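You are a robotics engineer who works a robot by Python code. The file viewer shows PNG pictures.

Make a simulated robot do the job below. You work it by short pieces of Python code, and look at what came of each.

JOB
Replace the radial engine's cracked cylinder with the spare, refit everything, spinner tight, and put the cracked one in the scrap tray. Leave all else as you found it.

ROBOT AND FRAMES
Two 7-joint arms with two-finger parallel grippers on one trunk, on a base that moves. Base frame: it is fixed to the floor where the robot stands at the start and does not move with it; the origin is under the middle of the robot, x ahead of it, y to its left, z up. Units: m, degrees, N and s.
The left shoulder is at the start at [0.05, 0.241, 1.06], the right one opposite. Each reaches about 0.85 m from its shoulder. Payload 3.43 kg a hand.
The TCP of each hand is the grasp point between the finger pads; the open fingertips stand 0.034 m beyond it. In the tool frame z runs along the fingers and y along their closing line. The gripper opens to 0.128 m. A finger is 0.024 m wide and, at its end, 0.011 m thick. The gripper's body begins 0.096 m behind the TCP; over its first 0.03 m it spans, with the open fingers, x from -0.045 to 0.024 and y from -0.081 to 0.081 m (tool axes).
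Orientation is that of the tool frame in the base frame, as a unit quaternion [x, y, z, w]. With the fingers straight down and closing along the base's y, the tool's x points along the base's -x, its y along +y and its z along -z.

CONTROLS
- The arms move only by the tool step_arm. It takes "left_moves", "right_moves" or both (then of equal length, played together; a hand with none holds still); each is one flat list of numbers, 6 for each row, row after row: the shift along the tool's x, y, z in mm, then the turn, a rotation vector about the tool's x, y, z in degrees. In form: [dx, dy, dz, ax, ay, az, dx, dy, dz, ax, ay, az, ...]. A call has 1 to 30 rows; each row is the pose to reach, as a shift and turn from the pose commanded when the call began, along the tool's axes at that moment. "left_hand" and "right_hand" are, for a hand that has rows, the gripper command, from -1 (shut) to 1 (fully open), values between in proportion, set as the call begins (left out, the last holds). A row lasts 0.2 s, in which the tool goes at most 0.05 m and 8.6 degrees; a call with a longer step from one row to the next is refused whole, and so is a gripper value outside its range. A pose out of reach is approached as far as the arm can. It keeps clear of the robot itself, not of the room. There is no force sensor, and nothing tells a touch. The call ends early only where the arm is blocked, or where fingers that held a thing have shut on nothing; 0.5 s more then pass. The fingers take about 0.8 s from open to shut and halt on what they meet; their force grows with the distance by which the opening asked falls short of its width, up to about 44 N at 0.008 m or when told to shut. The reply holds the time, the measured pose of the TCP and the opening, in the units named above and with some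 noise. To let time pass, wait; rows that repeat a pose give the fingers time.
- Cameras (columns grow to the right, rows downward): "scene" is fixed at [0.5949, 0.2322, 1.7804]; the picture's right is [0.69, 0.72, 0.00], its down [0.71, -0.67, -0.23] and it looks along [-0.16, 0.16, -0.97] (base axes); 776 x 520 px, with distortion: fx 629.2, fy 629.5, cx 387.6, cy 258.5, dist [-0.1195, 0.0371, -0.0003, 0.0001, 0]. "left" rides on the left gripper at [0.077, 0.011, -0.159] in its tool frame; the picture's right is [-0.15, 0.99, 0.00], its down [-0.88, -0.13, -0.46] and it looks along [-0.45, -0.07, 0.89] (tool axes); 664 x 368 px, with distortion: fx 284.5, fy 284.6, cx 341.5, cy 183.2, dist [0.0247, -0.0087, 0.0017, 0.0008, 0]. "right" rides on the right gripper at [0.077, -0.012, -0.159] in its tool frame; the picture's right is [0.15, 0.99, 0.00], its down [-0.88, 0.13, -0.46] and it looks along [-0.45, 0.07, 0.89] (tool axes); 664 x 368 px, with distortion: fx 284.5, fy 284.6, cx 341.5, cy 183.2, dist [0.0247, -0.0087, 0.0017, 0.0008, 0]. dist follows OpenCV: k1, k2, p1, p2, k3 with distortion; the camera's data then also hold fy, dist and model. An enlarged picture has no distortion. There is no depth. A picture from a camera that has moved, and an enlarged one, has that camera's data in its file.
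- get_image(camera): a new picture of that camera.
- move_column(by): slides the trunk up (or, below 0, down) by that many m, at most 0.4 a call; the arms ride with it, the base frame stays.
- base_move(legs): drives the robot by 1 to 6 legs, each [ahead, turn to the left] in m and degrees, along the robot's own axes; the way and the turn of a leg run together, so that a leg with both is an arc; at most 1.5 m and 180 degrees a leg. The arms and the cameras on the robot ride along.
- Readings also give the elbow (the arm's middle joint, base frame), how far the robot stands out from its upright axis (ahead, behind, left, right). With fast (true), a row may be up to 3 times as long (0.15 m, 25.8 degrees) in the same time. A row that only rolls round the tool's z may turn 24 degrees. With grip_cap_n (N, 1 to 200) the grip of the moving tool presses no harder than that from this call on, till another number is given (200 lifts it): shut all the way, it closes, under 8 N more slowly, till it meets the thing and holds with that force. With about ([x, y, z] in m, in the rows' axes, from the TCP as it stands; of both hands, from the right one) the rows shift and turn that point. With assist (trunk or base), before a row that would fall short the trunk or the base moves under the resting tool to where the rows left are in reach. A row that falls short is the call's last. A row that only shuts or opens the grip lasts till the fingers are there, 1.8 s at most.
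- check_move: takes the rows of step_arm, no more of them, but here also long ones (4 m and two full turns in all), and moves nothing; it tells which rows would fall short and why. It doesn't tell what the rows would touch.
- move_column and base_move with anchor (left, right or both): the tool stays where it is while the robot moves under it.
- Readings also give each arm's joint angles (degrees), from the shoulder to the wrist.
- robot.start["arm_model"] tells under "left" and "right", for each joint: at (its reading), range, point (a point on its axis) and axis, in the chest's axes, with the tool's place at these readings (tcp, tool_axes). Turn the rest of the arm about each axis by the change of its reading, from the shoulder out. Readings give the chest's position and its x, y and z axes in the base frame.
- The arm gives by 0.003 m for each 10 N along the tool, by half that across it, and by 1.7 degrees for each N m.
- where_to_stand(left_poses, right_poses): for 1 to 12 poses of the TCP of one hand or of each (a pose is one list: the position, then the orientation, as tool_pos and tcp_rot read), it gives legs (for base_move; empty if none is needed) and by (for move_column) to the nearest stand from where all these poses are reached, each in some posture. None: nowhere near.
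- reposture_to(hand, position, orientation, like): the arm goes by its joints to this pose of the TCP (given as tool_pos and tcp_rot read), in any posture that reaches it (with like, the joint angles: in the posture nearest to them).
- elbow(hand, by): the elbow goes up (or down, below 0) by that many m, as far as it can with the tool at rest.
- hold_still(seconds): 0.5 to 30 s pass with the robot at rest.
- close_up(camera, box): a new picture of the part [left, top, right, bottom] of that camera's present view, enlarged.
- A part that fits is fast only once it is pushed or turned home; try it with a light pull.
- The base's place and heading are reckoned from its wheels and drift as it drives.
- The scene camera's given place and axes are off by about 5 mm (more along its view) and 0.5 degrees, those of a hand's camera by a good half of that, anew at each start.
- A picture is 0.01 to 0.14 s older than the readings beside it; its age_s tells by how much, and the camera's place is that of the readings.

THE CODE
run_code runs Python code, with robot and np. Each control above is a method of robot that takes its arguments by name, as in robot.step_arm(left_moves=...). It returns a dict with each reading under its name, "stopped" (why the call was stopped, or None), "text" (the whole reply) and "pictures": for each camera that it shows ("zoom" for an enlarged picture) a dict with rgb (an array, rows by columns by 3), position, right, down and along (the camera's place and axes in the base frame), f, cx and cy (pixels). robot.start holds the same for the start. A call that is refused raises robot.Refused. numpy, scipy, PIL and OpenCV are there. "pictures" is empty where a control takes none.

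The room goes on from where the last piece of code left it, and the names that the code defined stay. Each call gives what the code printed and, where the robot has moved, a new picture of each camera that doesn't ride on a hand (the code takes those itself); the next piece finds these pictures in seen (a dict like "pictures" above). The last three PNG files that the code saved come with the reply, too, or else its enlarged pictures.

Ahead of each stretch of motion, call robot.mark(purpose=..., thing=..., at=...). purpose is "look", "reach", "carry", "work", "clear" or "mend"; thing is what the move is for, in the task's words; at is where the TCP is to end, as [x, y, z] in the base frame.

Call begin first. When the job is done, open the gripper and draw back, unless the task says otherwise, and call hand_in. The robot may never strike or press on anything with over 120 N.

Request:
begin()

```text
The code runs in /workdir/runs/start0.
time_s: 0.0
left_tool_pos: [0.3621, 0.3871, 0.9736]
left_tcp_rot: [-0.001, 1.0, -0.001, 0.0]
left_width: 0.1281
left_joint angles: [-10.2, 114.5, 23.6, 112.0, 116.9, -91.6, 29.7]
left_elbow: [0.0921, 0.5218, 1.192]
right_tool_pos: [0.367, 0.0592, 1.0547]
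right_tcp_rot: [0.0, 1.0, 0.001, 0.0]
right_width: 0.1281
right_joint angles: [110.1, -1.1, -69.7, 79.6, -72.4, 112.1, -92.2]
right_elbow: [0.3405, -0.2173, 1.1722]
trunk travel left (down, up): [-0.232, 0.169]
robot x, y, heading: [-0.0013, -0.0013, -0.2]
stands out: [0.415, 0.28, 0.592, 0.297]
chest position: [-0.0006, -0.0, 1.0618]
chest axes: [[1.0, 0.0, 0.0], [0.0, 1.0, 0.0], [0.0, 0.0, 1.0]]
at 0 s; pictures: scene
```

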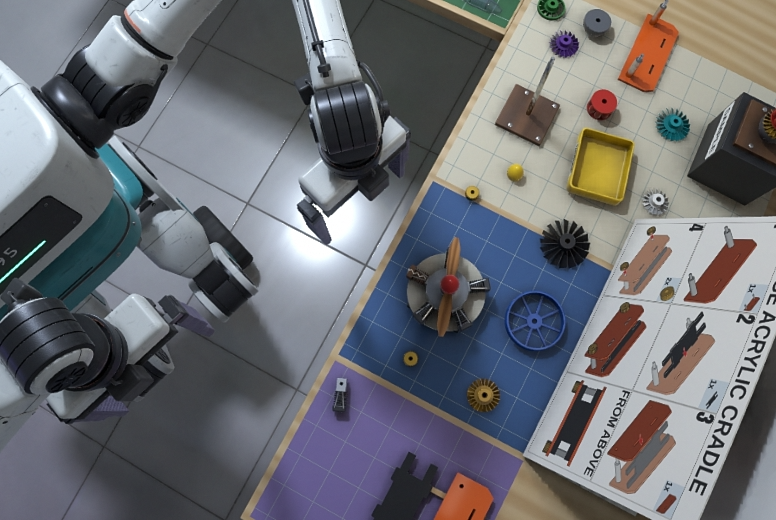

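```python
from PIL import Image
import json
print({k:v for k,v in robot.start.items() if k not in('pictures','text')})
def save(p,name):
    Image.fromarray(p['rgb']).save(name)
r=robot.close_up(camera='scene',box=[385,225,515,345]); z1=r['pictures']['zoom']; save(z1,'a.png')
print({k:v for k,v in z1.items() if k!='rgb'}, z1['rgb'].shape)
r=robot.close_up(camera='scene',box=[305,340,435,430]); z2=r['pictures']['zoom']; save(z2,'b.png')
r=robot.close_up(camera='scene',box=[440,0,776,260]); z3=r['pictures']['zoom']; save(z3,'c.png')
print({k:v for k,v in robot.start['pictures']['scene'].items() if k!='rgb'})
```

```text
{'stopped': None, 'time_s': 0.0, 'left_tool_pos': [0.3621, 0.3871, 0.9736], 'left_tcp_rot': [-0.001, 1.0, -0.001, 0.0], 'left_width': 0.1281, 'left_joint angles': [-10.2, 114.5, 23.6, 112.0, 116.9, -91.6, 29.7], 'left_elbow': [0.0921, 0.5218, 1.192], 'right_tool_pos': [0.367, 0.0592, 1.0547], 'right_tcp_rot': [0.0, 1.0, 0.001, 0.0], 'right_width': 0.1281, 'right_joint angles': [110.1, -1.1, -69.7, 79.6, -72.4, 112.1, -92.2], 'right_elbow': [0.3405, -0.2173, 1.1722], 'trunk travel left (down, up)': [-0.232, 0.169], 'robot x, y, heading': [-0.0013, -0.0013, -0.2], 'stands out': [0.415, 0.28, 0.592, 0.297], 'chest position': [-0.0006, -0.0, 1.0618], 'chest axes': [[1.0, 0.0, 0.0], [0.0, 1.0, 0.0], [0.0, 0.0, 1.0]], 'arm_model': {'left': {'at': [-10.24, 114.55, 23.62, 111.96, 116.89, -91.63, 29.73], 'range': [[-66.0, 170.0], [-23.0, 147.0], [-147.0, 147.0], [2.0, 144.0], [-164.0, 164.0], [-115.0, 115.0], [-172.0, 172.0]], 'point': [[0.05, 0.1768, 0.0], [0.05, 0.2412, 0.0], [0.0569, 0.3257, 0.038], [0.0922, 0.5198, 0.1306], [0.1842, 0.488, 0.1424], [0.3614, 0.3871, 0.1483], [0.3615, 0.3871, 0.0933]], 'axis': [[0.0, -1.0, 0.0], [0.9841, 0.0, -0.1778], [-0.0739,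 -0.9096, -0.4088], [0.2461, 0.3806, -0.8914], [-0.8687, 0.4945, -0.0287], [-0.4947, -0.8691, -0.0003], [-0.0004, -0.0001, 1.0]], 'slides': [False, False, False, False, False, False, False], 'tcp': [0.3615, 0.3871, -0.0877], 'tool_axes': [[-1.0, -0.0014, -0.0004], [-0.0014, 1.0, 0.0001], [0.0004, 0.0001, -1.0]]}, 'right': {'at': [110.07, -1.11, -69.7, 79.6, -72.43, 112.1, -92.21], 'range': [[-66.0, 170.0], [-23.0, 147.0], [-147.0, 147.0], [2.0, 144.0], [-164.0, 164.0], [-115.0, 115.0], [-172.0, 172.0]], 'point': [[0.05, -0.1767, 0.0], [0.05, -0.2411, 0.0], [0.1373, -0.2393, 0.0319], [0.3384, -0.2164, 0.1127], [0.3608, -0.1305, 0.1545], [0.3681, 0.0584, 0.2312], [0.3681, 0.0584, 0.1762]], 'axis': [[0.0, -1.0, 0.0], [0.3431, 0.0, -0.9393], [0.9391, 0.0194, 0.3431], [-0.3155, -0.3468, 0.8833], [0.0357, 0.9258, 0.3763], [-0.9993, 0.0386, -0.0001], [0.0001, 0.0, -1.0]], 'slides': [False, False, False, False, False, False, False], 'tcp': [0.3681, 0.0584, -0.0048], 'tool_axes': [[-1.0, 0.0, -0.0001], [0.0, 1.0, 0.0], [0.0001, 0.0, -1.0]]}}}
{'position': array([0.5949, 0.2322, 1.7804]), 'right': array([0.6897, 0.7241, 0.    ]), 'down': array([ 0.7054, -0.6719, -0.2257]), 'along': array([-0.1634,  0.1557, -0.9742]), 'f': 2706.6, 'cx': 117.5, 'cy': 144.6, 'age_s': 0.025} (519, 776, 3)
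{'position': array([0.5949, 0.2322, 1.7804]), 'right': array([0.6897, 0.7241, 0.    ]), 'down': array([ 0.7054, -0.6719, -0.2257]), 'along': array([-0.1634,  0.1557, -0.9742]), 'f': 629.2, 'cx': 387.6, 'cy': 258.5, 'fy': 629.5, 'dist': array([-1.195e-01,  3.710e-02, -3.000e-04,  1.000e-04,  0.000e+00]), 'model': 'radial', 'age_s': 0.025}
at 0 s; pictures: a.png, b.png, c.png
```

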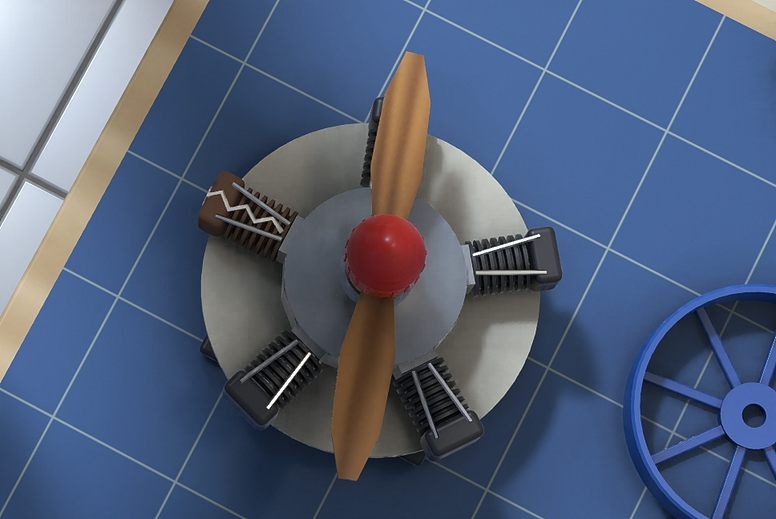

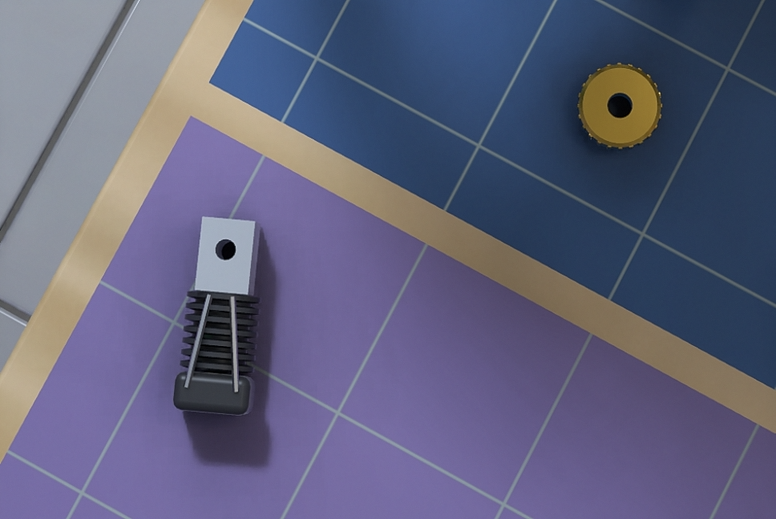

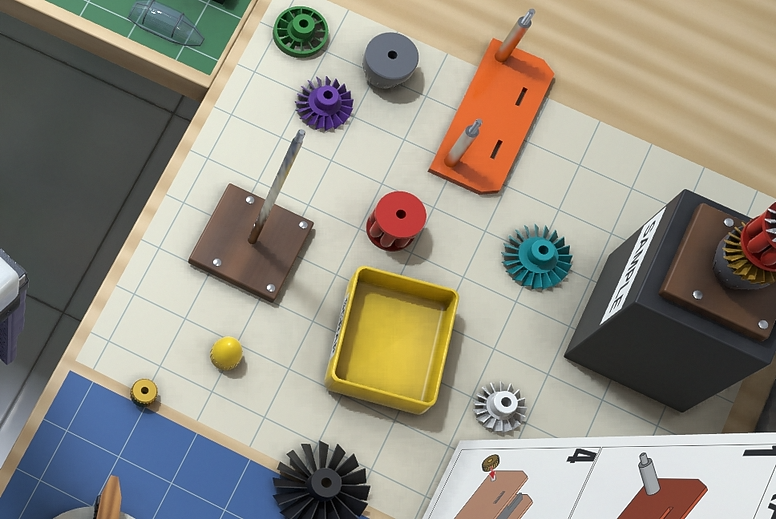

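```python
L0=robot.get_image(camera='left')['pictures']['left']; save(L0,'a.png')
R0=robot.get_image(camera='right')['pictures']['right']; save(R0,'b.png')
r=robot.close_up(camera='scene',box=[550,110,660,220]); save(r['pictures']['zoom'],'c.png')
print({k:v for k,v in L0.items() if k!='rgb'});print({k:v for k,v in R0.items() if k!='rgb'})
```

```text
{'position': array([0.2843, 0.3975, 1.134 ]), 'right': array([ 0.1449,  0.9894, -0.0012]), 'down': array([ 0.8807, -0.1284,  0.4559]), 'along': array([ 0.4509, -0.0672, -0.89  ]), 'f': 284.5, 'cx': 341.5, 'cy': 183.2, 'fy': 284.6, 'dist': array([ 0.0247, -0.0087,  0.0017,  0.0008,  0.    ]), 'model': 'radial', 'age_s': 0.032}
{'position': array([0.2916, 0.0474, 1.2152]), 'right': array([-1.458e-01,  9.893e-01, -4.000e-04]), 'down': array([0.8805, 0.1299, 0.4559]), 'along': array([ 0.4511,  0.0661, -0.89  ]), 'f': 284.5, 'cx': 341.5, 'cy': 183.2, 'fy': 284.6, 'dist': array([ 0.0247, -0.0087,  0.0017,  0.0008,  0.    ]), 'model': 'radial', 'age_s': 0.03}
at 0 s; pictures: a.png, b.png, c.png
```

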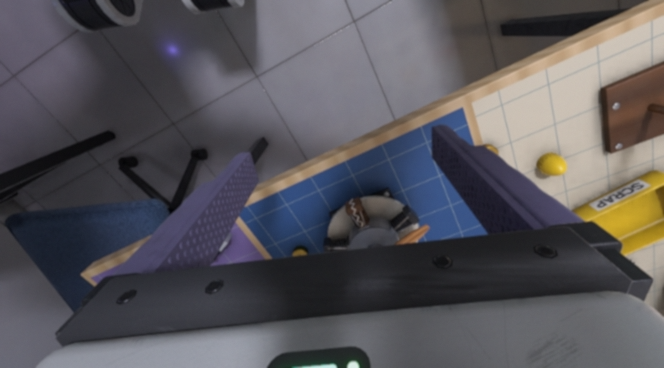

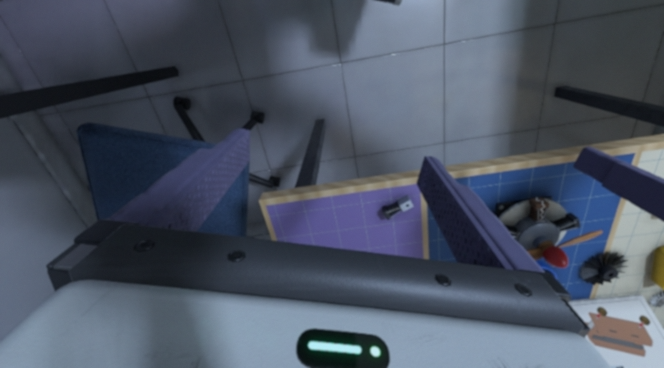

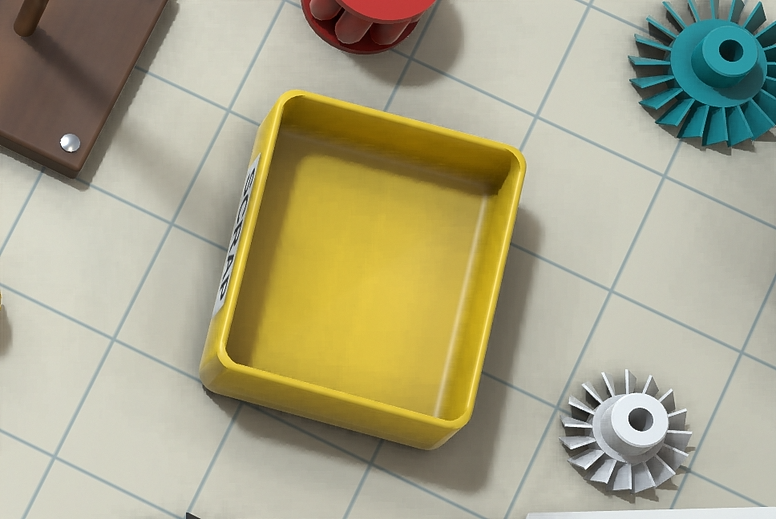

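```python
import cv2
from scipy.spatial.transform import Rotation as Rot
def ray(p,u,v):
    if p.get('dist') is not None and 'fy' in p:
        K=np.array([[p['f'],0,p['cx']],[0,p['fy'],p['cy']],[0,0,1.]])
        x,y=cv2.undistortPointsIter(np.array([[[u,v]]],float),K,np.array(p['dist'],float),None,None,(3,100,1e-9))[0,0]
    else:
        x,y=(u-p['cx'])/p['f'],(v-p['cy'])/p['f']
    d=np.array(p['right'])*x+np.array(p['down'])*y+np.array(p['along'])
    return np.array(p['position'],float),d/np.linalg.norm(d)
def onz(p,u,v,z):
    o,d=ray(p,u,v); return o+d*(z-o[2])/d[2]
def tri(*obs):
    A=np.zeros((3,3));b=np.zeros(3);rs=[ray(*o) for o in obs]
    for o,d in rs:
        M=np.eye(3)-np.outer(d,d);A+=M;b+=M@o
    X=np.linalg.solve(A,b)
    return X,[round(1000*np.linalg.norm(np.cross(X-o,d)),1) for o,d in rs]
def proj(p,X):
    X=np.atleast_2d(X)-np.array(p['position'])
    c=np.stack([X@np.array(p[k]) for k in('right','down','along')],1)
    if p.get('dist') is not None and 'fy' in p:
        K=np.array([[p['f'],0,p['cx']],[0,p['fy'],p['cy']],[0,0,1.]])
        return cv2.projectPoints(c,np.zeros(3),np.zeros(3),K,np.array(p['dist'],float))[0][:,0]
    return c[:,:2]/c[:,2:]*p['f']+[p['cx'],p['cy']]
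def zoom(cam,box,name=None):
    p=robot.close_up(camera=cam,box=[int(b) for b in box])['pictures']['zoom']
    if name: save(p,name)
    return p
np.set_printoptions(precision=4,suppress=True)
S0=robot.start['pictures']['scene']
zr1=zoom('right',[490,185,620,285],'a.png')
zl1=zoom('left',[315,180,445,260],'b.png')
zr2=zoom('right',[350,175,460,245],'c.png')
for z in (zr1,zl1,zr2): print(z['rgb'].shape,z['f'])
```

```text
(370, 664, 3) 1061.5
(370, 664, 3) 1321.0
(370, 664, 3) 1507.5
at 0 s; pictures: a.png, b.png, c.png
```

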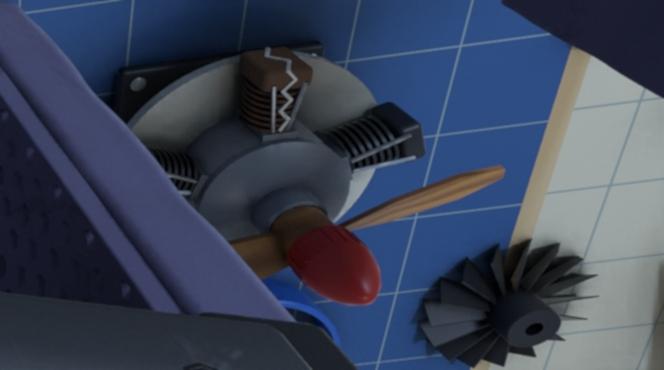

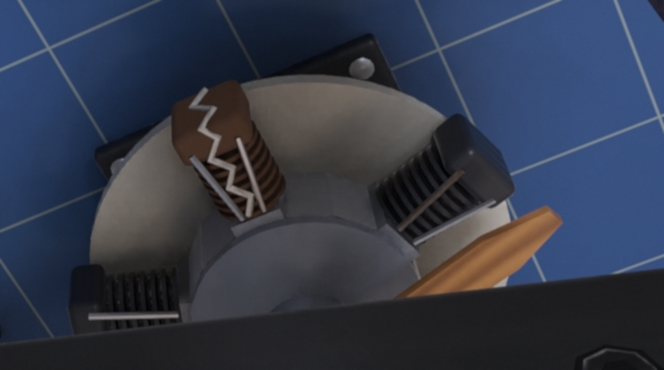

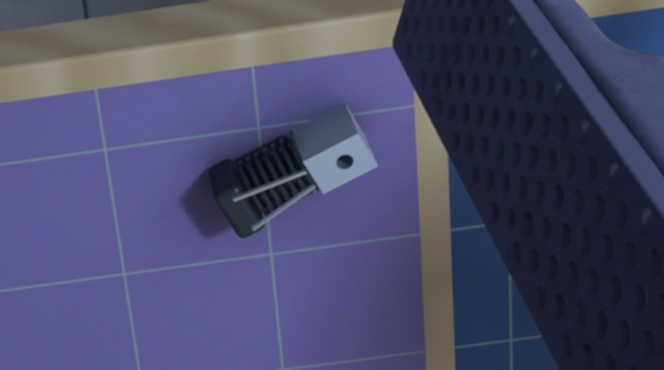

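```python
print('hole',tri((z2,225.5,249.5),(zr2,345,161.5)))
for a,b in zip([(202,217),(255,221),(250,294),(195,290)],[(361,134),(377,166),(323,193),(306,160)]): print('foot',tri((z2,*a),(zr2,*b)))
print('proptip',tri((z1,415,53),(zr1,503,172),(zl1,555,215)))
print('blue corner',tri((S0,433,182),(L0,462,109),(R0,634,153)), tri((z3,71,371),(zr1,574,47),(L0,462,109)))
print('grid',tri((z2,171,323),(zr2,259,127)),tri((z2,338,412),(zr2,270,255)),tri((z2,80,493),(zr2,106,149)))
print('crack inner',tri((z1,284,231),(zr1,283,131),(zl1,248,216)))
print('crack outer',tri((z1,221,192),(zr1,289,62),(zl1,211,112)))
print('spinner tip',tri((z1,388,247),(zr1,372,294)))
print('fan hole',tri((z3,325,483),(zr1,535,328)))
print('yellow',tri((z3,226,351),(L0,552,164)))
```

```text
hole (array([0.526 , 0.1984, 0.8002]), [np.float64(3.5), np.float64(3.5)])
foot (array([0.5151, 0.2001, 0.8009]), [np.float64(2.9), np.float64(2.9)])
foot (array([0.5261, 0.2091, 0.8001]), [np.float64(3.6), np.float64(3.6)])
foot (array([0.5393, 0.1949, 0.7992]), [np.float64(3.8), np.float64(3.8)])
foot (array([0.5279, 0.1855, 0.7997]), [np.float64(3.0), np.float64(3.0)])
proptip (array([0.4913, 0.4714, 0.8641]), [np.float64(5.5), np.float64(2.4), np.float64(3.6)])
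blue corner (array([0.3859, 0.5351, 0.7798]), [np.float64(3.7), np.float64(3.5), np.float64(3.3)]) (array([0.4051, 0.5141, 0.8283]), [np.float64(14.5), np.float64(44.3), np.float64(33.8)])
grid (array([0.5286, 0.1736, 0.7802]), [np.float64(3.3), np.float64(3.3)]) (array([0.5779, 0.1897, 0.7807]), [np.float64(4.2), np.float64(4.2)]) (array([0.5446, 0.125 , 0.7801]), [np.float64(3.5), np.float64(3.5)])
crack inner (array([0.5004, 0.397 , 0.8384]), [np.float64(6.7), np.float64(1.6), np.float64(5.6)])
crack outer (array([0.4726, 0.3918, 0.8286]), [np.float64(7.3), np.float64(1.0), np.float64(6.8)])
spinner tip (array([0.5353, 0.4131, 0.8968]), [np.float64(1.8), np.float64(1.8)])
fan hole (array([0.6136, 0.6149, 0.8053]), [np.float64(4.4), np.float64(4.4)])
yellow (array([0.4687, 0.6468, 0.7915]), [np.float64(2.1), np.float64(2.1)])
at 0 s; pictures: none, as the robot has not moved
```

```python
ZT=0.78
a=onz(S0,243,519,ZT); b=onz(S0,503,35,ZT); print('edge',a,b,np.degrees(np.arctan2(*(b-a)[[1,0]])))
tt=(b-a)/np.linalg.norm(b-a); nn=np.array([tt[1],-tt[0],0])
def nt(X): return np.round([X@nn,X@tt],3)
print('edge n',nt(a),nt(b))
print('left table',nt(onz(S0,500,33,ZT)),nt(onz(S0,438,0,ZT)))
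for nm,p,uv in [('foot L tip',L0,(503,27)),('foot L2',L0,(620,17)),('foot mid',L0,(263,140)),('footR',R0,(321,121)),('footR2',R0,(307,185)),('footL',R0,(556,92)),('other',R0,(178,72)),('other2',R0,(0,105)),('chair',R0,(182,103)),('chair2',R0,(258,118)),('wheel',L0,(100,28)),('wheel',L0,(215,10)),('wheelS',S0,(258,285)),('wheelS',S0,(222,320)),('wheelS',S0,(200,207))]:
    X=onz(p,*uv,0.03 if 'wheel' not in nm else 0.08); print(nm,X,nt(X))
for nm,uv,z in [('tray',(601,165),0.79),('engine',(447,291),0.835),('spare',(340,396),0.79),('shaftplate',(528,115),0.79),('card',(525,457),0.78),('card2',(634,219),0.78),('sample',(688,172),0.78)]:
    X=onz(S0,*uv,z); print(nm,X,nt(X))
def yawq(y,tilt=0):
    return (Rot.from_euler('z',y,degrees=True)*Rot.from_euler('y',-tilt,degrees=True)*Rot.from_quat([0,1,0,0])).as_quat()
def P(x,y,z,yaw,tilt=0): return [x,y,z]+list(map(float,yawq(yaw,tilt)))
r=robot.where_to_stand(left_poses=[P(0.485,0.395,0.845,15),P(0.485,0.395,0.93,15),P(0.57,0.76,0.83,30),P(0.57,0.76,0.90,30)],right_poses=[P(0.54,0.41,0.9,0),P(0.54,0.41,0.98,-90),P(0.54,0.41,0.9,-180),P(0.54,0.18,0.82,-49),P(0.485,0.395,0.845,-165),P(0.62,0.15,0.82,-70)])
print(r['text'])
```

```text
edge [ 0.5703 -0.0491  0.78  ] [0.2702 0.8307 0.78  ] 108.83074717457477
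edge n [ 0.524 -0.231] [0.524 0.699]
left table [0.517 0.7  ] [0.387 0.71 ]
foot L tip [0.3358 0.9383 0.03  ] [0.621 0.78 ]
foot L2 [0.3633 1.3143 0.03  ] [0.768 1.127]
foot mid [0.6036 0.0286 0.03  ] [ 0.581 -0.168]
footR [0.614  0.0072 0.03  ] [ 0.583 -0.191]
footR2 [ 0.9253 -0.0235  0.03  ] [ 0.868 -0.321]
footL [0.3637 0.9187 0.03  ] [0.641 0.752]
other [ 0.5051 -0.5625  0.03  ] [ 0.296 -0.695]
other2 [ 0.7394 -1.286   0.03  ] [ 0.285 -1.456]
chair [ 0.6238 -0.5602  0.03  ] [ 0.41  -0.732]
chair2 [ 0.64   -0.2548  0.03  ] [ 0.524 -0.448]
wheel [ 0.1484 -0.3711  0.08  ] [ 0.021 -0.399]
wheel [0.1527 0.0118 0.08  ] [ 0.148 -0.038]
wheelS [0.1172 0.193  0.08  ] [0.173 0.145]
wheelS [0.1221 0.0565 0.08  ] [0.134 0.014]
wheelS [-0.1699  0.2196  0.08  ] [-0.09   0.263]
tray [0.5611 0.766  0.79  ] [0.778 0.544]
engine [0.5357 0.4138 0.835 ] [0.641 0.219]
spare [0.5361 0.1866 0.79  ] [0.568 0.004]
shaftplate [0.4119 0.7415 0.79  ] [0.629 0.569]
card [0.8017 0.3287 0.78  ] [0.865 0.052]
card2 [0.6644 0.7403 0.78  ] [0.868 0.486]
sample [0.6754 0.8761 0.78  ] [0.922 0.611]
legs: [[0.0, 53.1], [0.375, 0.0], [0.0, -53.1]]
by: 0.0
at 0 s; pictures: scene
```

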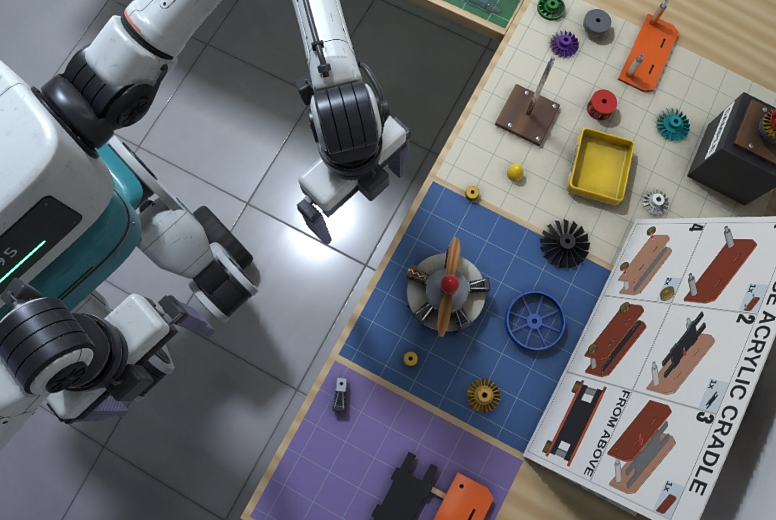

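```python
REF={}
for nm,box in dict(blue=[330,170,630,460],purple=[240,350,530,520],white=[430,0,776,260],eng=[385,243,514,330],eng2=[385,225,515,345],spare=[276,352,406,439]).items():
    REF[nm]=zoom('scene',box)
save(REF['blue'],'a.png');save(REF['purple'],'b.png')
def up(p,name,box=None,s=2):
    im=Image.fromarray(p['rgb'])
    if box: im=im.crop(box)
    im.resize((im.width*s,im.height*s),Image.BICUBIC).save(name)
up(REF['eng'],'c.png')
o,d=ray(z3,301,133); b=onz(z3,254,241,0.79); s=((b-o)[:2]@d[:2])/(d[:2]@d[:2]); print('rod',b,o+s*d)
```

```text
rod [0.4118 0.7446 0.79  ] [0.408  0.7432 0.9682]
at 0 s; pictures: a.png, b.png, c.png
```

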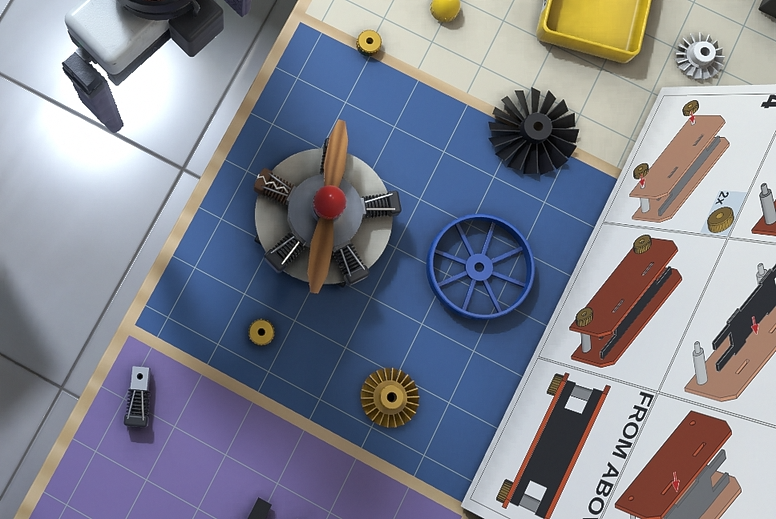

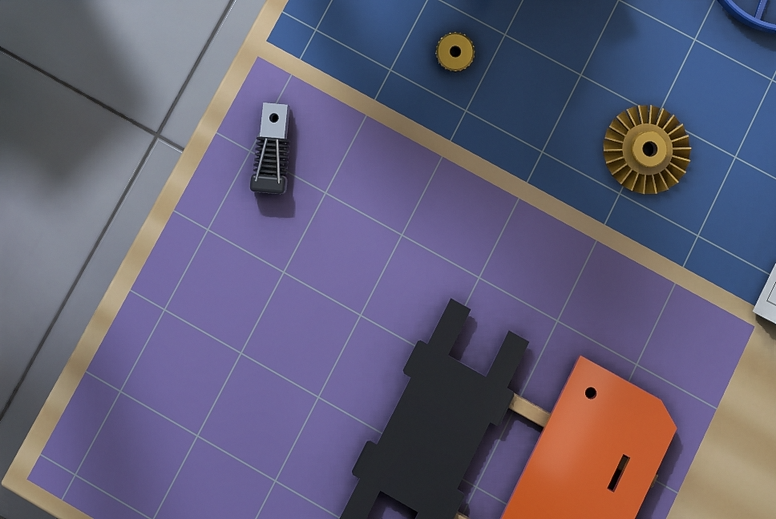

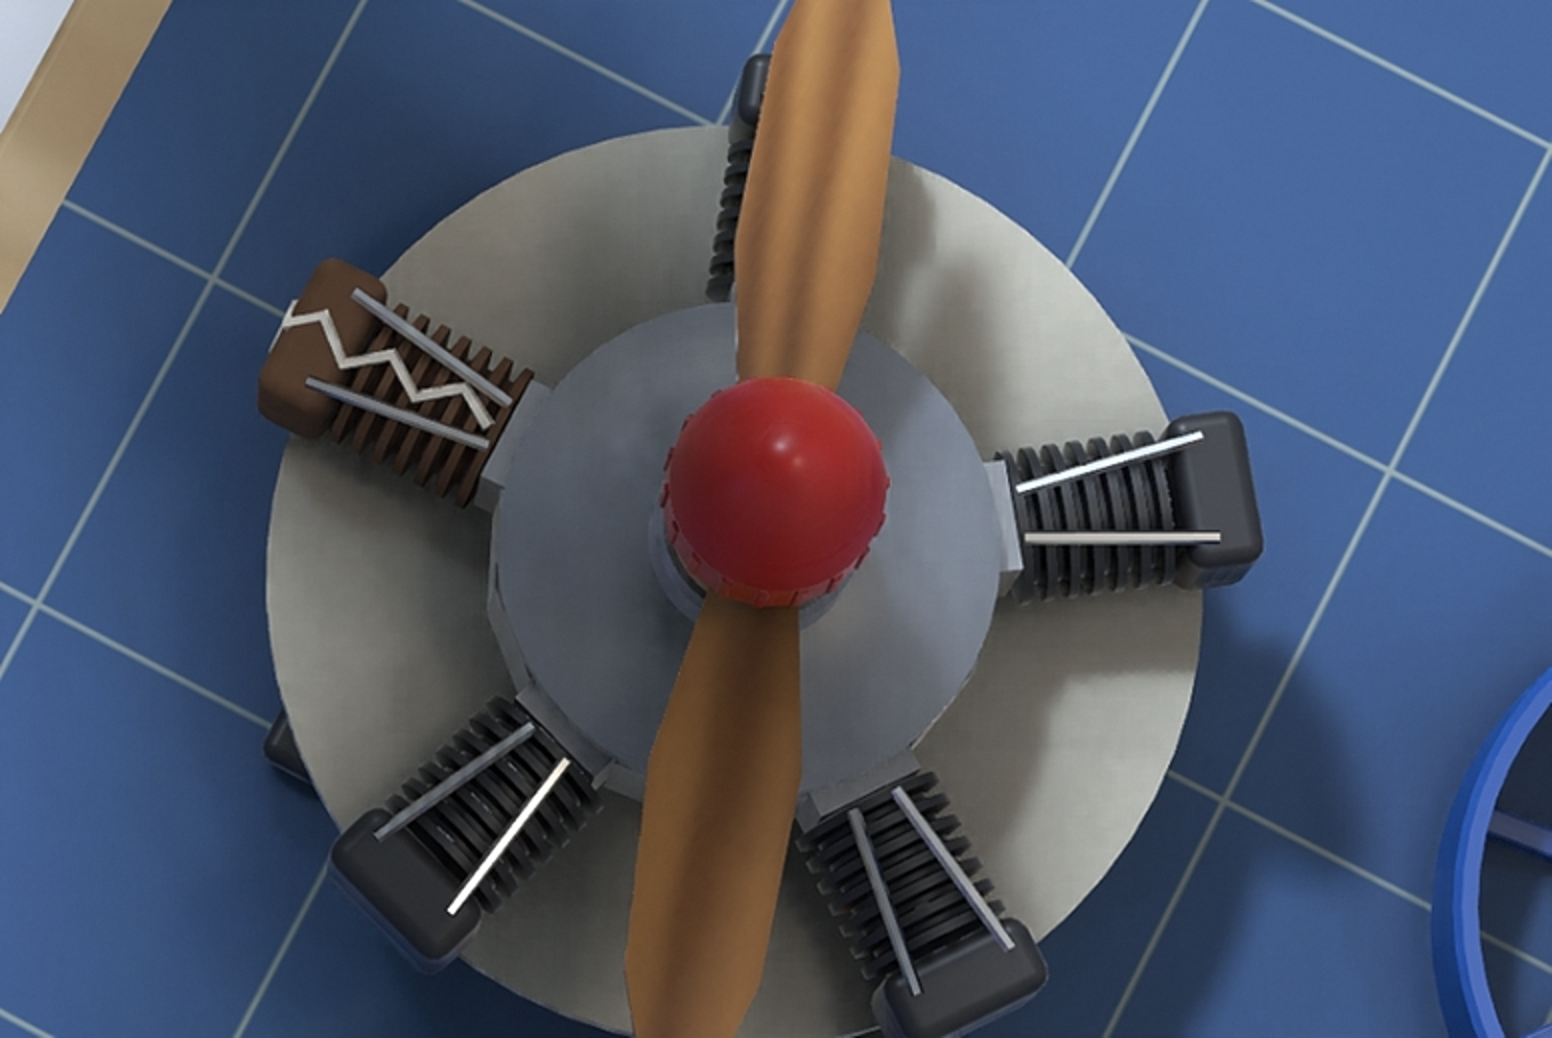

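```python
from scipy import ndimage as ndi
from scipy.signal import find_peaks
def rect(p,n0,n1,t0,t1,z=ZT,res=0.0005):
    N,T=np.meshgrid(np.arange(n0,n1,res),np.arange(t0,t1,res),indexing='ij')
    X=N[...,None]*nn+T[...,None]*tt+np.array([0,0,z])
    uv=proj(p,X.reshape(-1,3)).reshape(*N.shape,2).astype(np.float32)
    return cv2.remap(p['rgb'],uv[...,0],uv[...,1],cv2.INTER_LINEAR)
for nm,(n0,n1,t0,t1) in dict(blue=(0.53,0.86,0.05,0.39),purple=(0.53,0.86,-0.2,0.04),white=(0.53,0.86,0.39,0.75)).items():
    im=rect(REF[nm],n0,n1,t0,t1); g=im.astype(float).mean(2)
    if nm=='white': g=-g
    for ax,o in((0,n0),(1,t0)):
        rdg=-ndi.gaussian_filter1d(g,1.5,axis=ax,order=2); pr=np.median(rdg,axis=1-ax)
        pk,_=find_peaks(pr,height=0.3*pr.max(),distance=8)
        pk=pk+0.5*(pr[pk-1]-pr[pk+1])/(pr[pk-1]-2*pr[pk]+pr[pk+1])
        print(nm,'nt'[ax],o+pk*0.0005)
    if nm=='blue': Image.fromarray(im).save('a.png')
```

```text
blue n [0.5338 0.5579 0.7634]
blue t [0.0574 0.0783 0.1299 0.3348 0.3876]
purple n [0.5313 0.5553 0.6066 0.6577 0.761 ]
purple t [-0.0037]
white n [0.5365 0.5558 0.7095]
white t [0.4278 0.4792 0.5306 0.6334 0.6849 0.7364]
at 0 s; pictures: a.png
```

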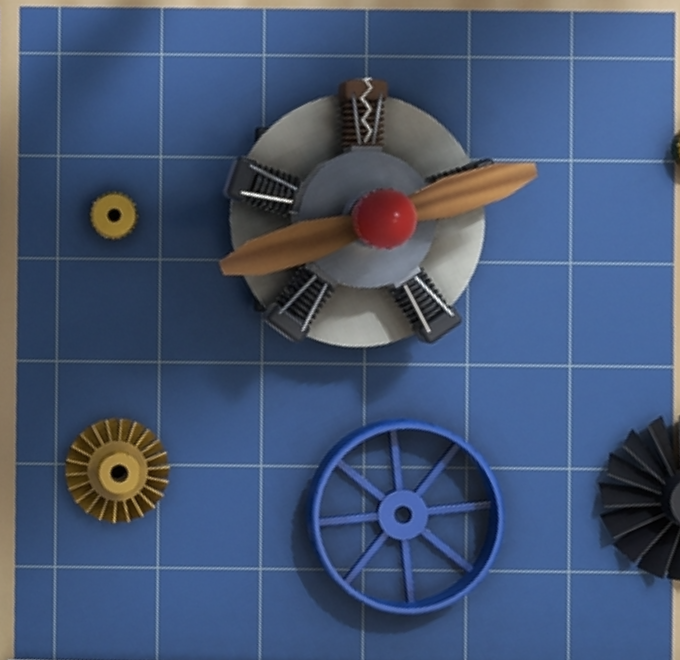

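```python
robot.mark(purpose='reach',thing='spinner',at=[0.522,0.356,1.135])
r=robot.move_column(by=0.08); print(r['stopped'],r['left_tool_pos'],r['right_tool_pos'])
r=robot.base_move(legs=[[0,49.5],[0.277,0],[0,-35.5]]); print(r['text'])
R1=robot.get_image(camera='right')['pictures']['right']; save(R1,'b.png')
L1=robot.get_image(camera='left')['pictures']['left']; save(L1,'a.png')
```

```text
None [0.3616, 0.3879, 1.052] [0.3686, 0.0582, 1.1361]
time_s: 7.6
left_tool_pos: [0.428, 0.6814, 1.0517]
left_tcp_rot: [-0.128, 0.992, 0.001, 0.0]
left_width: 0.1281
left_joint angles: [-10.2, 114.6, 23.7, 111.8, 117.0, -91.7, 29.7]
left_elbow: [0.1354, 0.7422, 1.2683]
right_tool_pos: [0.5163, 0.3662, 1.1358]
right_tcp_rot: [-0.127, 0.992, 0.0, 0.0]
right_width: 0.1281
right_joint angles: [110.2, -1.1, -69.6, 79.6, -72.3, 112.2, -92.2]
right_elbow: [0.5593, 0.0909, 1.2536]
trunk travel left (down, up): [-0.311, 0.09]
robot x, y, heading: [0.1735, 0.2165, 14.3]
stands out: [0.414, 0.28, 0.592, 0.297]
chest position: [0.1754, 0.2165, 1.1393]
chest axes: [[0.9675, 0.2527, 0.0], [-0.2527, 0.9675, 0.0], [0.0, 0.0, 1.0]]
at 8 s; pictures: scene, b.png, a.png
```

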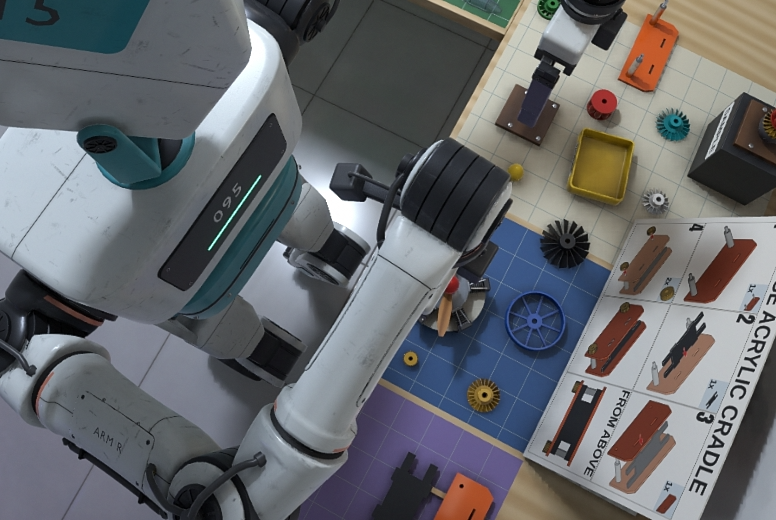

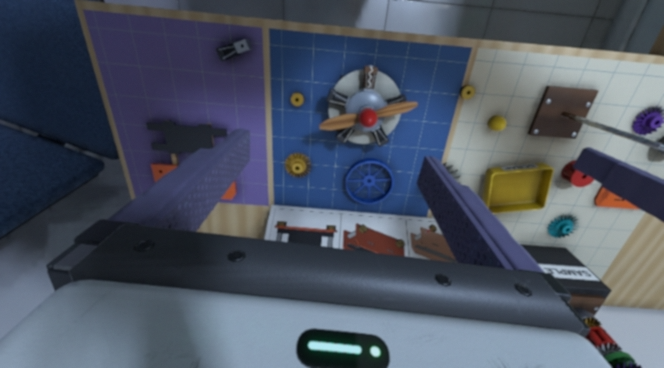

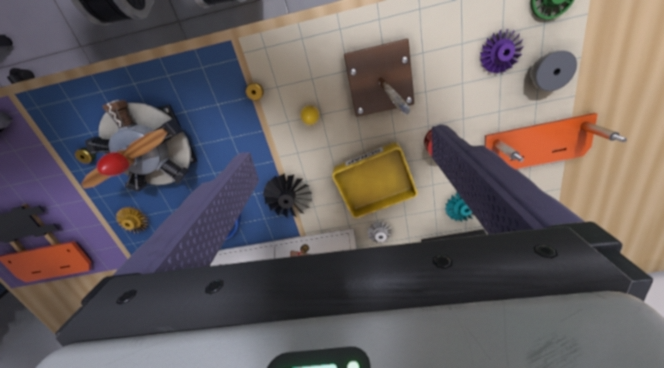

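```python
from scipy.optimize import least_squares
def camT(p):
    T=np.eye(4); M=np.stack([p['right'],p['down'],p['along']],1); u,_,vt=np.linalg.svd(M); T[:3,:3]=u@vt; T[:3,3]=p['position']; return T
def withT(p,T):
    q=dict(p); q['right'],q['down'],q['along'],q['position']=T[:3,0].copy(),T[:3,1].copy(),T[:3,2].copy(),T[:3,3].copy(); return q
def se3(v):
    T=np.eye(4); T[:3,:3]=Rot.from_rotvec(v[3:6]).as_matrix(); T[:3,3]=v[:3]; return T
def tf(T,X): return np.asarray(X)@T[:3,:3].T+T[:3,3]
inv=np.linalg.inv
# mats: origin x,y, angle ; index ranges
SP=0.0513
ang0=np.radians(18.83-0.45)
MAT={'blue':[*(0.5565*nn+0.0792*tt)[:2],ang0],'purple':[*(0.5558*nn-0.0028*tt)[:2],ang0],'white':[*(0.555*nn+0.4285*tt)[:2],ang0]}
RNG={'blue':(range(0,7),range(0,6)),'purple':(range(0,7),range(-4,1)),'white':(range(0,7),range(0,8))}
def gpt(m,i,j,MAT_=None,sp=None):
    x,y,a=(MAT_ or MAT)[m]; s=sp or SP
    return np.array([x+s*(i*np.cos(a)-j*np.sin(a)),y+s*(i*np.sin(a)+j*np.cos(a)),ZT])
def detect(p,search=0.012,thr=1.0):
    g0=p['rgb'].astype(np.float32).mean(2); H,W=g0.shape; out=[]
    res=0.0003; hw=0.010+search; ax=np.arange(-hw,hw+1e-9,res); A,B=np.meshgrid(ax,ax,indexing='ij')
    for m in MAT:
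        a=MAT[m][2]; e1=np.array([np.cos(a),np.sin(a),0]); e2=np.array([-np.sin(a),np.cos(a),0])
        for i in RNG[m][0]:
            for j in RNG[m][1]:
                c=gpt(m,i,j)
                if (c-p['position'])@p['along']<0.03: continue
                u,v=proj(p,c)[0]
                if not(8<u<W-8 and 8<v<H-8): continue
                uv=proj(p,(c+A[...,None]*e1+B[...,None]*e2).reshape(-1,3)).reshape(*A.shape,2).astype(np.float32)
                g=cv2.remap(g0,uv[...,0],uv[...,1],cv2.INTER_CUBIC,borderMode=cv2.BORDER_CONSTANT)
                if m=='white': g=-g
                rd=[-ndi.gaussian_filter1d(g,2.0,axis=k,order=2)*4 for k in(0,1)]; rd[1]=rd[1].T
                ok=np.abs(ax)<=search
                k=[np.argmax(np.where(ok,np.median(r,1),-1e9)) for r in rd]
                pos=[];good=True
                for q in(0,1):
                    kk=k[q];ko=k[1-q];ps=[]
                    for sl in(slice(ko-30,ko-7),slice(ko+8,ko+31)):
                        seg=rd[q][kk-4:kk+5,sl]; pr=seg.mean(1); b=np.argmax(pr)
                        if b in(0,8) or pr[b]<thr or seg[b].min()<0.35*pr[b]: good=False;break
                        ps.append(kk-4+b+0.5*(pr[b-1]-pr[b+1])/(pr[b-1]-2*pr[b]+pr[b+1]))
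                    if not good or abs(ps[0]-ps[1])>1.5: good=False;break
                    pos.append(ax[0]+res*np.mean(ps))
                if good: out.append(((m,i,j),proj(p,c+pos[0]*e1+pos[1]*e2)[0]))
    return out
def nrm(p,uv): return (np.array(uv)-[p['cx'],p['cy']])/p['f']
sobs=[]
for nm in('blue','purple','white','eng2','spare'):
    d=detect(REF[nm],0.005); print(nm,len(d)); sobs+=[(k,nrm(REF[nm],uv)) for k,uv in d]
TS0=camT(S0)
def res(x):
    M={'blue':MAT['blue'],'purple':x[6:9],'white':x[9:12]}
    c=tf(inv(TS0@se3(x[:6])),np.array([gpt(*k,M) for k,_ in sobs]))
    return ((c[:,:2]/c[:,2:])-np.array([o for _,o in sobs])).ravel()*1000
s=least_squares(res,np.r_[np.zeros(6),MAT['purple'],MAT['white']],loss='soft_l1',f_scale=0.2)
print(s.x[:3],np.degrees(s.x[3:6]),s.x[6:],ang0,np.std(s.fun),np.abs(s.fun).max())
```

```text
blue 36
purple 25
white 35
eng2 9
spare 4
[ 0.0109  0.0023 -0.001 ] [ 0.1431 -0.6182  0.095 ] [0.5269 0.1771 0.3206 0.3861 0.5842 0.3204] 0.32079151651655774 0.13037394893201146 0.3834231614949779
at 8 s; pictures: none, as the robot has not moved
```

```python
import time
MAT['purple']=list(s.x[6:9]);MAT['white']=list(s.x[9:12]); TS=TS0@se3(s.x[:6])
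for k in REF: REF[k]=withT(REF[k],TS)
def mkX(pos,r,d,a): return camT(dict(position=pos,right=r,down=d,along=a))
def poseT(r,h):
    T=np.eye(4);T[:3,:3]=Rot.from_quat(r[h+'_tcp_rot']).as_matrix();T[:3,3]=r[h+'_tool_pos'];return T
def avgT(Ts):
    T=np.eye(4);T[:3,:3]=Rot.from_matrix([t[:3,:3] for t in Ts]).mean().as_matrix();T[:3,3]=np.mean([t[:3,3] for t in Ts],0);return T
t0=time.time()
rr=[robot.get_image(camera='right') for _ in range(6)]
print(time.time()-t0); print(rr[0]['text'],rr[0].keys())
for r in rr: print(r['pictures']['right']['position'],r['pictures']['right']['along'],r.get('right_tool_pos'),r.get('right_tcp_rot'))
r=robot.close_up(camera='right',box=[0,0,332,184]);print(r['text'],r.keys(),{k:v for k,v in r['pictures']['zoom'].items() if k!='rgb'})
```

```text
2.740935802459717
taken dict_keys(['stopped', 'text', 'taken', 'pictures'])
[0.4449 0.3344 1.2949] [ 0.4189  0.1784 -0.8904] None None
[0.4449 0.3344 1.2949] [ 0.4189  0.1784 -0.8904] None None
[0.4449 0.3344 1.2949] [ 0.4189  0.1784 -0.8904] None None
[0.4449 0.3344 1.2949] [ 0.4189  0.1784 -0.8904] None None
[0.4449 0.3344 1.2949] [ 0.4189  0.1784 -0.8904] None None
[0.4449 0.3344 1.2949] [ 0.4189  0.1784 -0.8904] None None
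2.02 times; it has an f, cx and cy of its own dict_keys(['stopped', 'text', '2.02 times; it has an f, cx and cy of its own', 'pictures']) {'position': array([0.4449, 0.3344, 1.2949]), 'right': array([-0.3912,  0.9203,  0.0004]), 'down': array([0.8194, 0.3482, 0.4553]), 'along': array([ 0.4189,  0.1784, -0.8904]), 'f': 575.4, 'cx': 683.2, 'cy': 368.5, 'age_s': 0.032}
at 8 s; pictures: 030_zoom.png
```

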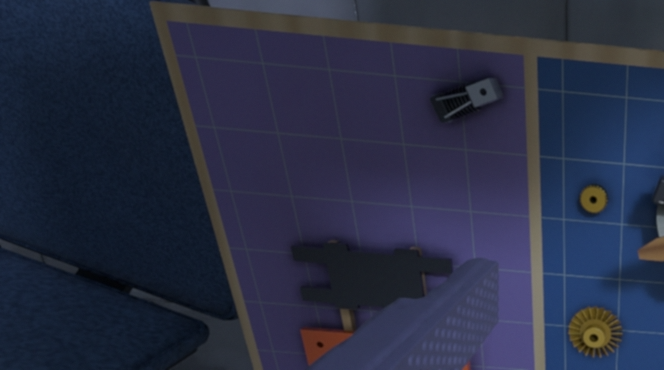

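```python
X0={'left':inv(poseT(robot.start,'left'))@camT(L0),'right':inv(poseT(robot.start,'right'))@camT(R0)}
for h,sg in(('left',1),('right',-1)):
    print(X0[h]); X0[h][:3,3]=[0.077,0.011 if h=='left' else -0.012,-0.159]
CORR={'left':np.eye(4),'right':np.eye(4)}  # G <- reported, last known
XE={h:X0[h].copy() for h in X0}
LOG={'left':[],'right':[]}
TILES=[[0,0,332,184],[166,0,498,184],[332,0,664,184],[166,90,498,274],[0,90,332,274],[332,90,664,274]]
def pnp(obs,T0):
    Xs=np.array([gpt(*k) for k,_ in obs]);U=np.array([o for _,o in obs]);keep=np.ones(len(obs),bool)
    def f(x,k):
        c=tf(inv(T0@se3(x)),Xs[k]);return ((c[:,:2]/c[:,2:])-U[k]).ravel()*1000
    x=np.zeros(6)
    for fs,cut in((3,6),(0.7,2),(0.5,2)):
        x=least_squares(f,x,args=(keep,),loss='soft_l1',f_scale=fs,x_scale=0.01).x
        e=np.linalg.norm(f(x,np.ones(len(obs),bool)).reshape(-1,2),axis=1);keep=e<cut
    return T0@se3(x),int(keep.sum()),float(np.sqrt(np.mean(e[keep]**2)))
CAM={};FULL={}
def look(h,tiles=TILES,search=0.012,log=True,pr=True):
    ps=[zoom(h,b) for b in tiles]; full=robot.get_image(camera=h)['pictures'][h]
    Tr=camT(ps[0])@inv(X0[h]); T=CORR[h]@Tr@XE[h]
    for sr in(search,0.003):
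        obs=[(k,nrm(p,uv)) for p in ps for k,uv in detect(withT(p,T),sr,0.6)]
        T,n,e=pnp(obs,T)
    CAM[h]=T;FULL[h]=withT(full,T)
    if log: LOG[h].append(dict(Tr=Tr,T=T,obs=obs,cmd=CMD[h].copy() if 'CMD' in globals() else None))
    if pr:
        G=T@inv(XE[h]); print(h,'pts',n,'/',len(obs),'err %.2f'%e,'tool in G',G[:3,3],'yaw %.2f'%yaw_of(G),'z-axis',G[:3,2],'rep',Tr[:3,3])
    return T
def yaw_of(T): return np.degrees(np.arctan2(-T[1,0],-T[0,0]))
def gz(cam,box,name=None):
    return withT(zoom(cam,box,name),TS if cam=='scene' else CAM[cam])
def zat(cam,X,k=6,name=None):
    p=withT(S0,TS) if cam=='scene' else FULL[cam]; H,W=p['rgb'].shape[:2]
    u,v=proj(p,X)[0]; w,h=W/k/2,H/k/2; u=np.clip(u,w,W-w);v=np.clip(v,h,H-h)
    return gz(cam,[u-w,v-h,u+w,v+h],name)
t0=time.time()
for h in('right','left'):
    T=look(h,search=0.02); CORR[h]=T@inv(XE[h])@inv(LOG[h][-1]['Tr']); print(CORR[h][:3,3],np.degrees(Rot.from_matrix(CORR[h][:3,:3]).as_rotvec()))
print(time.time()-t0)
E=np.array([0.536,0.414,0.85])
ar=zat('right',E,3.5);al=zat('left',E,3.5);up(ar,'a.png');up(al,'b.png')
```

```text
[[-0.1469 -0.8805 -0.4508  0.0778]
 [ 0.9892 -0.1311 -0.0663  0.0102]
 [-0.0007 -0.4556  0.8902 -0.1604]
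 [ 0.      0.      0.      1.    ]]
[[ 0.1458 -0.8805 -0.4511  0.0754]
 [ 0.9893  0.1308  0.0643 -0.0115]
 [ 0.0024 -0.4557  0.8902 -0.1605]
 [ 0.      0.      0.      1.    ]]
right pts 137 / 137 err 0.19 tool in G [0.5233 0.3706 1.1355] yaw 14.88 z-axis [-0.0028  0.0032 -1.    ] rep [0.5161 0.3659 1.1359]
[ 0.0071  0.0036 -0.    ] [0.0465 0.076  0.2282]
left pts 101 / 101 err 0.21 tool in G [0.4388 0.6941 1.044 ] yaw 14.57 z-axis [ 0.006  -0.0032 -1.    ] rep [0.4278 0.6817 1.0539]
[ 0.0149  0.0117 -0.011 ] [-0.0948 -0.3022 -0.1387]
12.669813632965088
at 8 s; pictures: a.png, b.png
```

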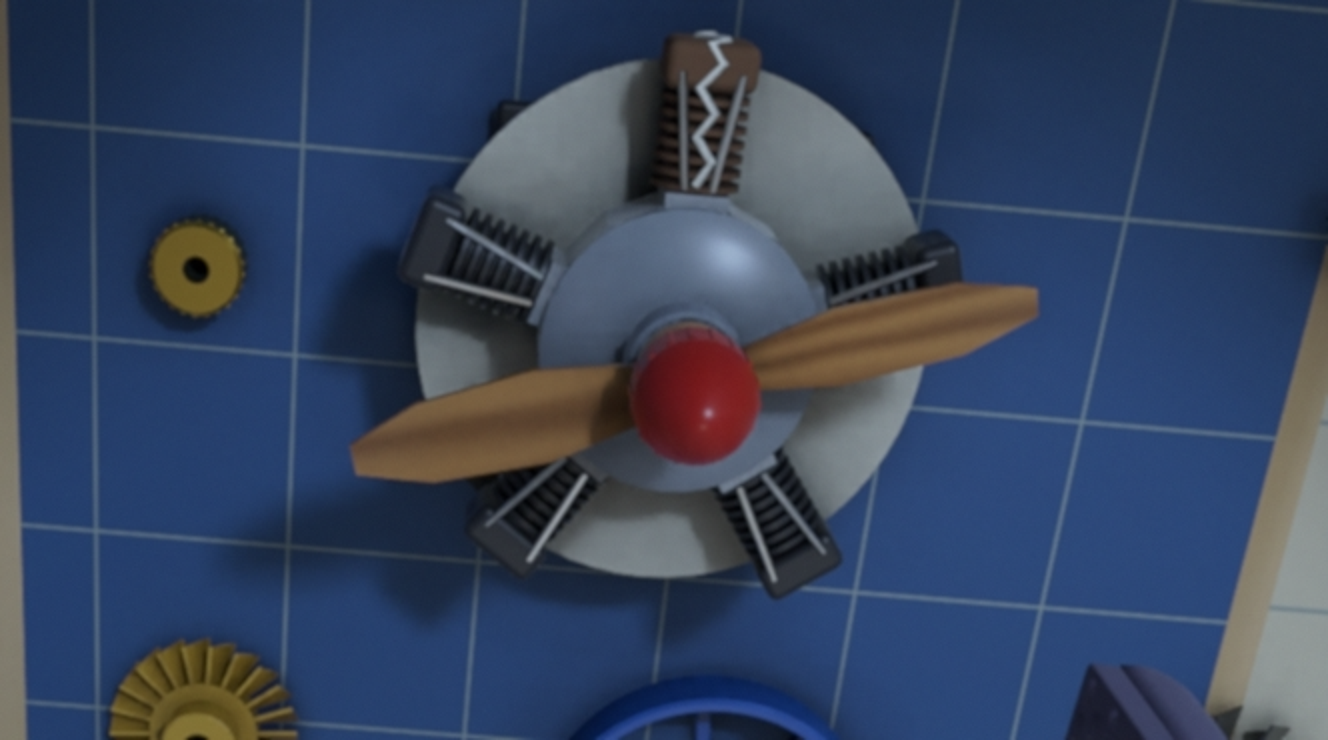

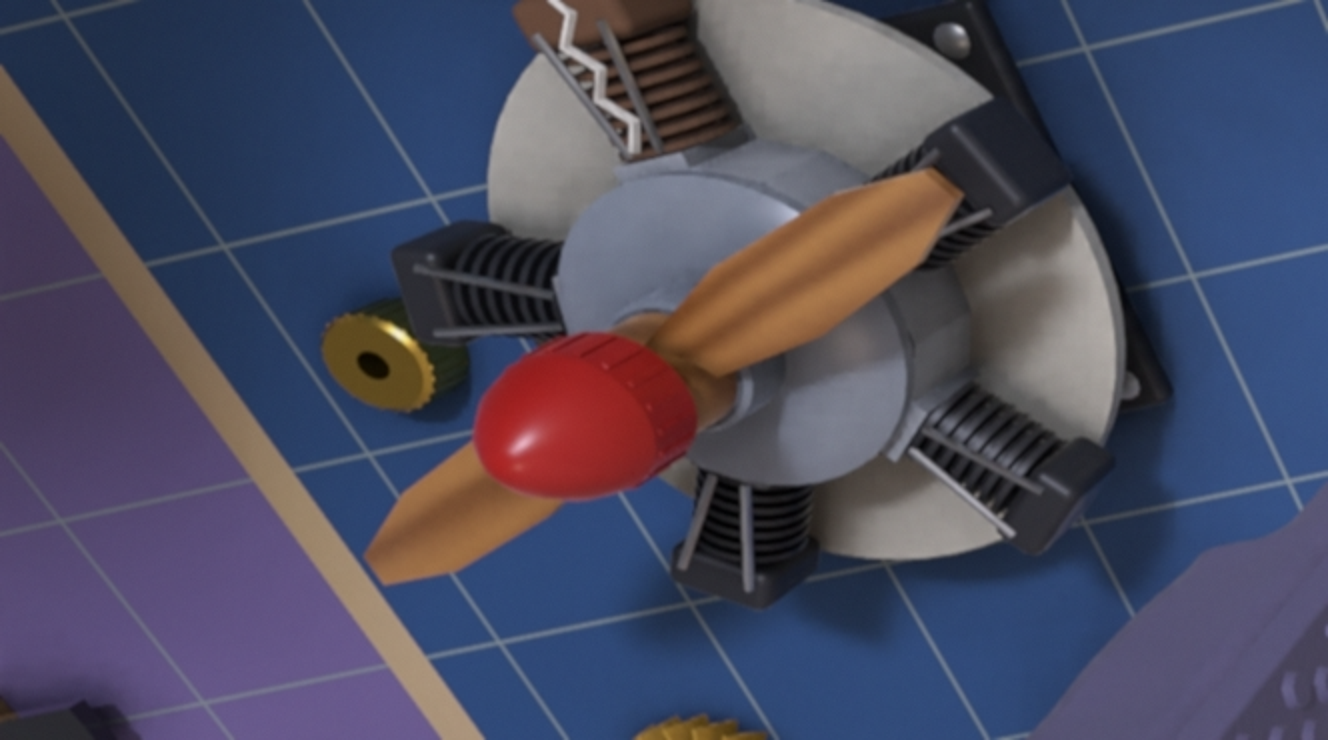

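```python
for h,ps in(('right',[R0,zr1,zr2]),('left',[L0,zl1])):
    T=camT(ps[0])
    for sr in(0.02,0.003):
        obs=[]
        for p in ps:
            for k,uv in detect(withT(p,T),sr,0.3):
                d=T[:3,:3].T@ray(withT(p,T),*uv)[1]; obs.append((k,d[:2]/d[2]))
        T,n,e=pnp(obs,T)
    print(h,n,e,T[:3,3],camT(ps[0])[:3,3])
    if h=='right': zr1g=withT(zr1,T);zr2g=withT(zr2,T)
    else: zl1g=withT(zl1,T)
def h2(pts): return [((u-0.5)/2,(v-0.5)/2) for u,v in pts]
def fitcirc(views,x0,fix=None):
    def f(x):
        if fix:
            x=x.copy()
            for k,v in fix.items(): x[k]=v
        return np.array([np.linalg.norm(onz(p,u,v,x[2])[:2]-x[:2])-x[3] for p,pts in views for u,v in pts])*1000
    s=least_squares(f,np.array(x0,float),x_scale=0.01,loss='soft_l1',f_scale=0.2)
    x=s.x
    if fix:
        for k,v in fix.items(): x[k]=v
    return x,round(float(np.std(s.fun)),2)
print('disc',fitcirc([(al,h2([(487,180),(545,55),(900,30),(1065,200),(1118,350),(1100,430),(1000,530),(880,560)])),(REF['eng'],h2([(267,570),(400,258),(700,126),(1000,205),(1165,410),(1200,640),(1100,868),(300,770)])),(ar,h2([(415,330),(500,122),(650,59),(830,108),(920,250),(890,450),(680,577)]))],[.536,.414,.81,.06]))
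print('cover',fitcirc([(al,h2([(560,250),(600,190),(700,172),(800,207),(890,300),(907,380),(880,450),(790,487),(700,467)])),(REF['eng'],h2([(492,560),(560,385),(720,303),(930,375),(1000,560),(950,700),(620,768),(525,670)])),(ar,h2([(538,350),(600,235),(760,235),(680,491),(800,420)]))],[.536,.414,.84,.03]))
def t2(*o): return tri(*[(p,(u-.5)/2,(v-.5)/2) for p,u,v in o])
print('tip+',t2((al,950,183),(ar,1037,301),(REF['eng2'],830,106)))
print('tip-',t2((al,374,570),(ar,353,458),(REF['eng2'],696,958)))
print('foot corner',t2((al,616,166),(ar,665,193),(REF['eng'],481,474)),t2((al,683,152),(ar,728,197),(REF['eng'],533,380)))
print('rod ends',t2((al,537,36),(ar,682,71),(REF['eng'],307,383)),t2((al,603,22),(ar,743,76),(REF['eng'],354,292)))
print('nut',t2((al,373,365),(ar,196,269)))
a6=zat('left',[.536,.414,.865],6);up(a6,'a.png')
up(zr1g,'b.png',(150,100,450,330),4)
```

```text
right 10 0.6874120582478933 [0.2944 0.0519 1.2144] [0.2916 0.0474 1.2152]
left 19 0.5683412689391271 [0.2879 0.4106 1.1205] [0.2843 0.3975 1.134 ]
disc (array([0.5341, 0.4172, 0.8104, 0.0616]), 0.87)
cover (array([0.534 , 0.417 , 0.8335, 0.0327]), 0.46)
tip+ (array([0.4889, 0.479 , 0.858 ]), [np.float64(0.2), np.float64(0.2), np.float64(0.2)])
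tip- (array([0.579 , 0.3561, 0.8599]), [np.float64(0.2), np.float64(0.4), np.float64(0.3)])
foot corner (array([0.5032, 0.3996, 0.8299]), [np.float64(0.2), np.float64(0.2), np.float64(0.0)]) (array([0.4988, 0.413 , 0.83  ]), [np.float64(0.1), np.float64(0.2), np.float64(0.2)])
rod ends (array([0.4789, 0.3918, 0.8306]), [np.float64(0.1), np.float64(0.3), np.float64(0.3)]) (array([0.4747, 0.4046, 0.8307]), [np.float64(0.3), np.float64(0.3), np.float64(0.2)])
nut (array([0.5693, 0.3063, 0.7923]), [np.float64(0.1), np.float64(0.1)])
at 8 s; pictures: a.png, b.png
```

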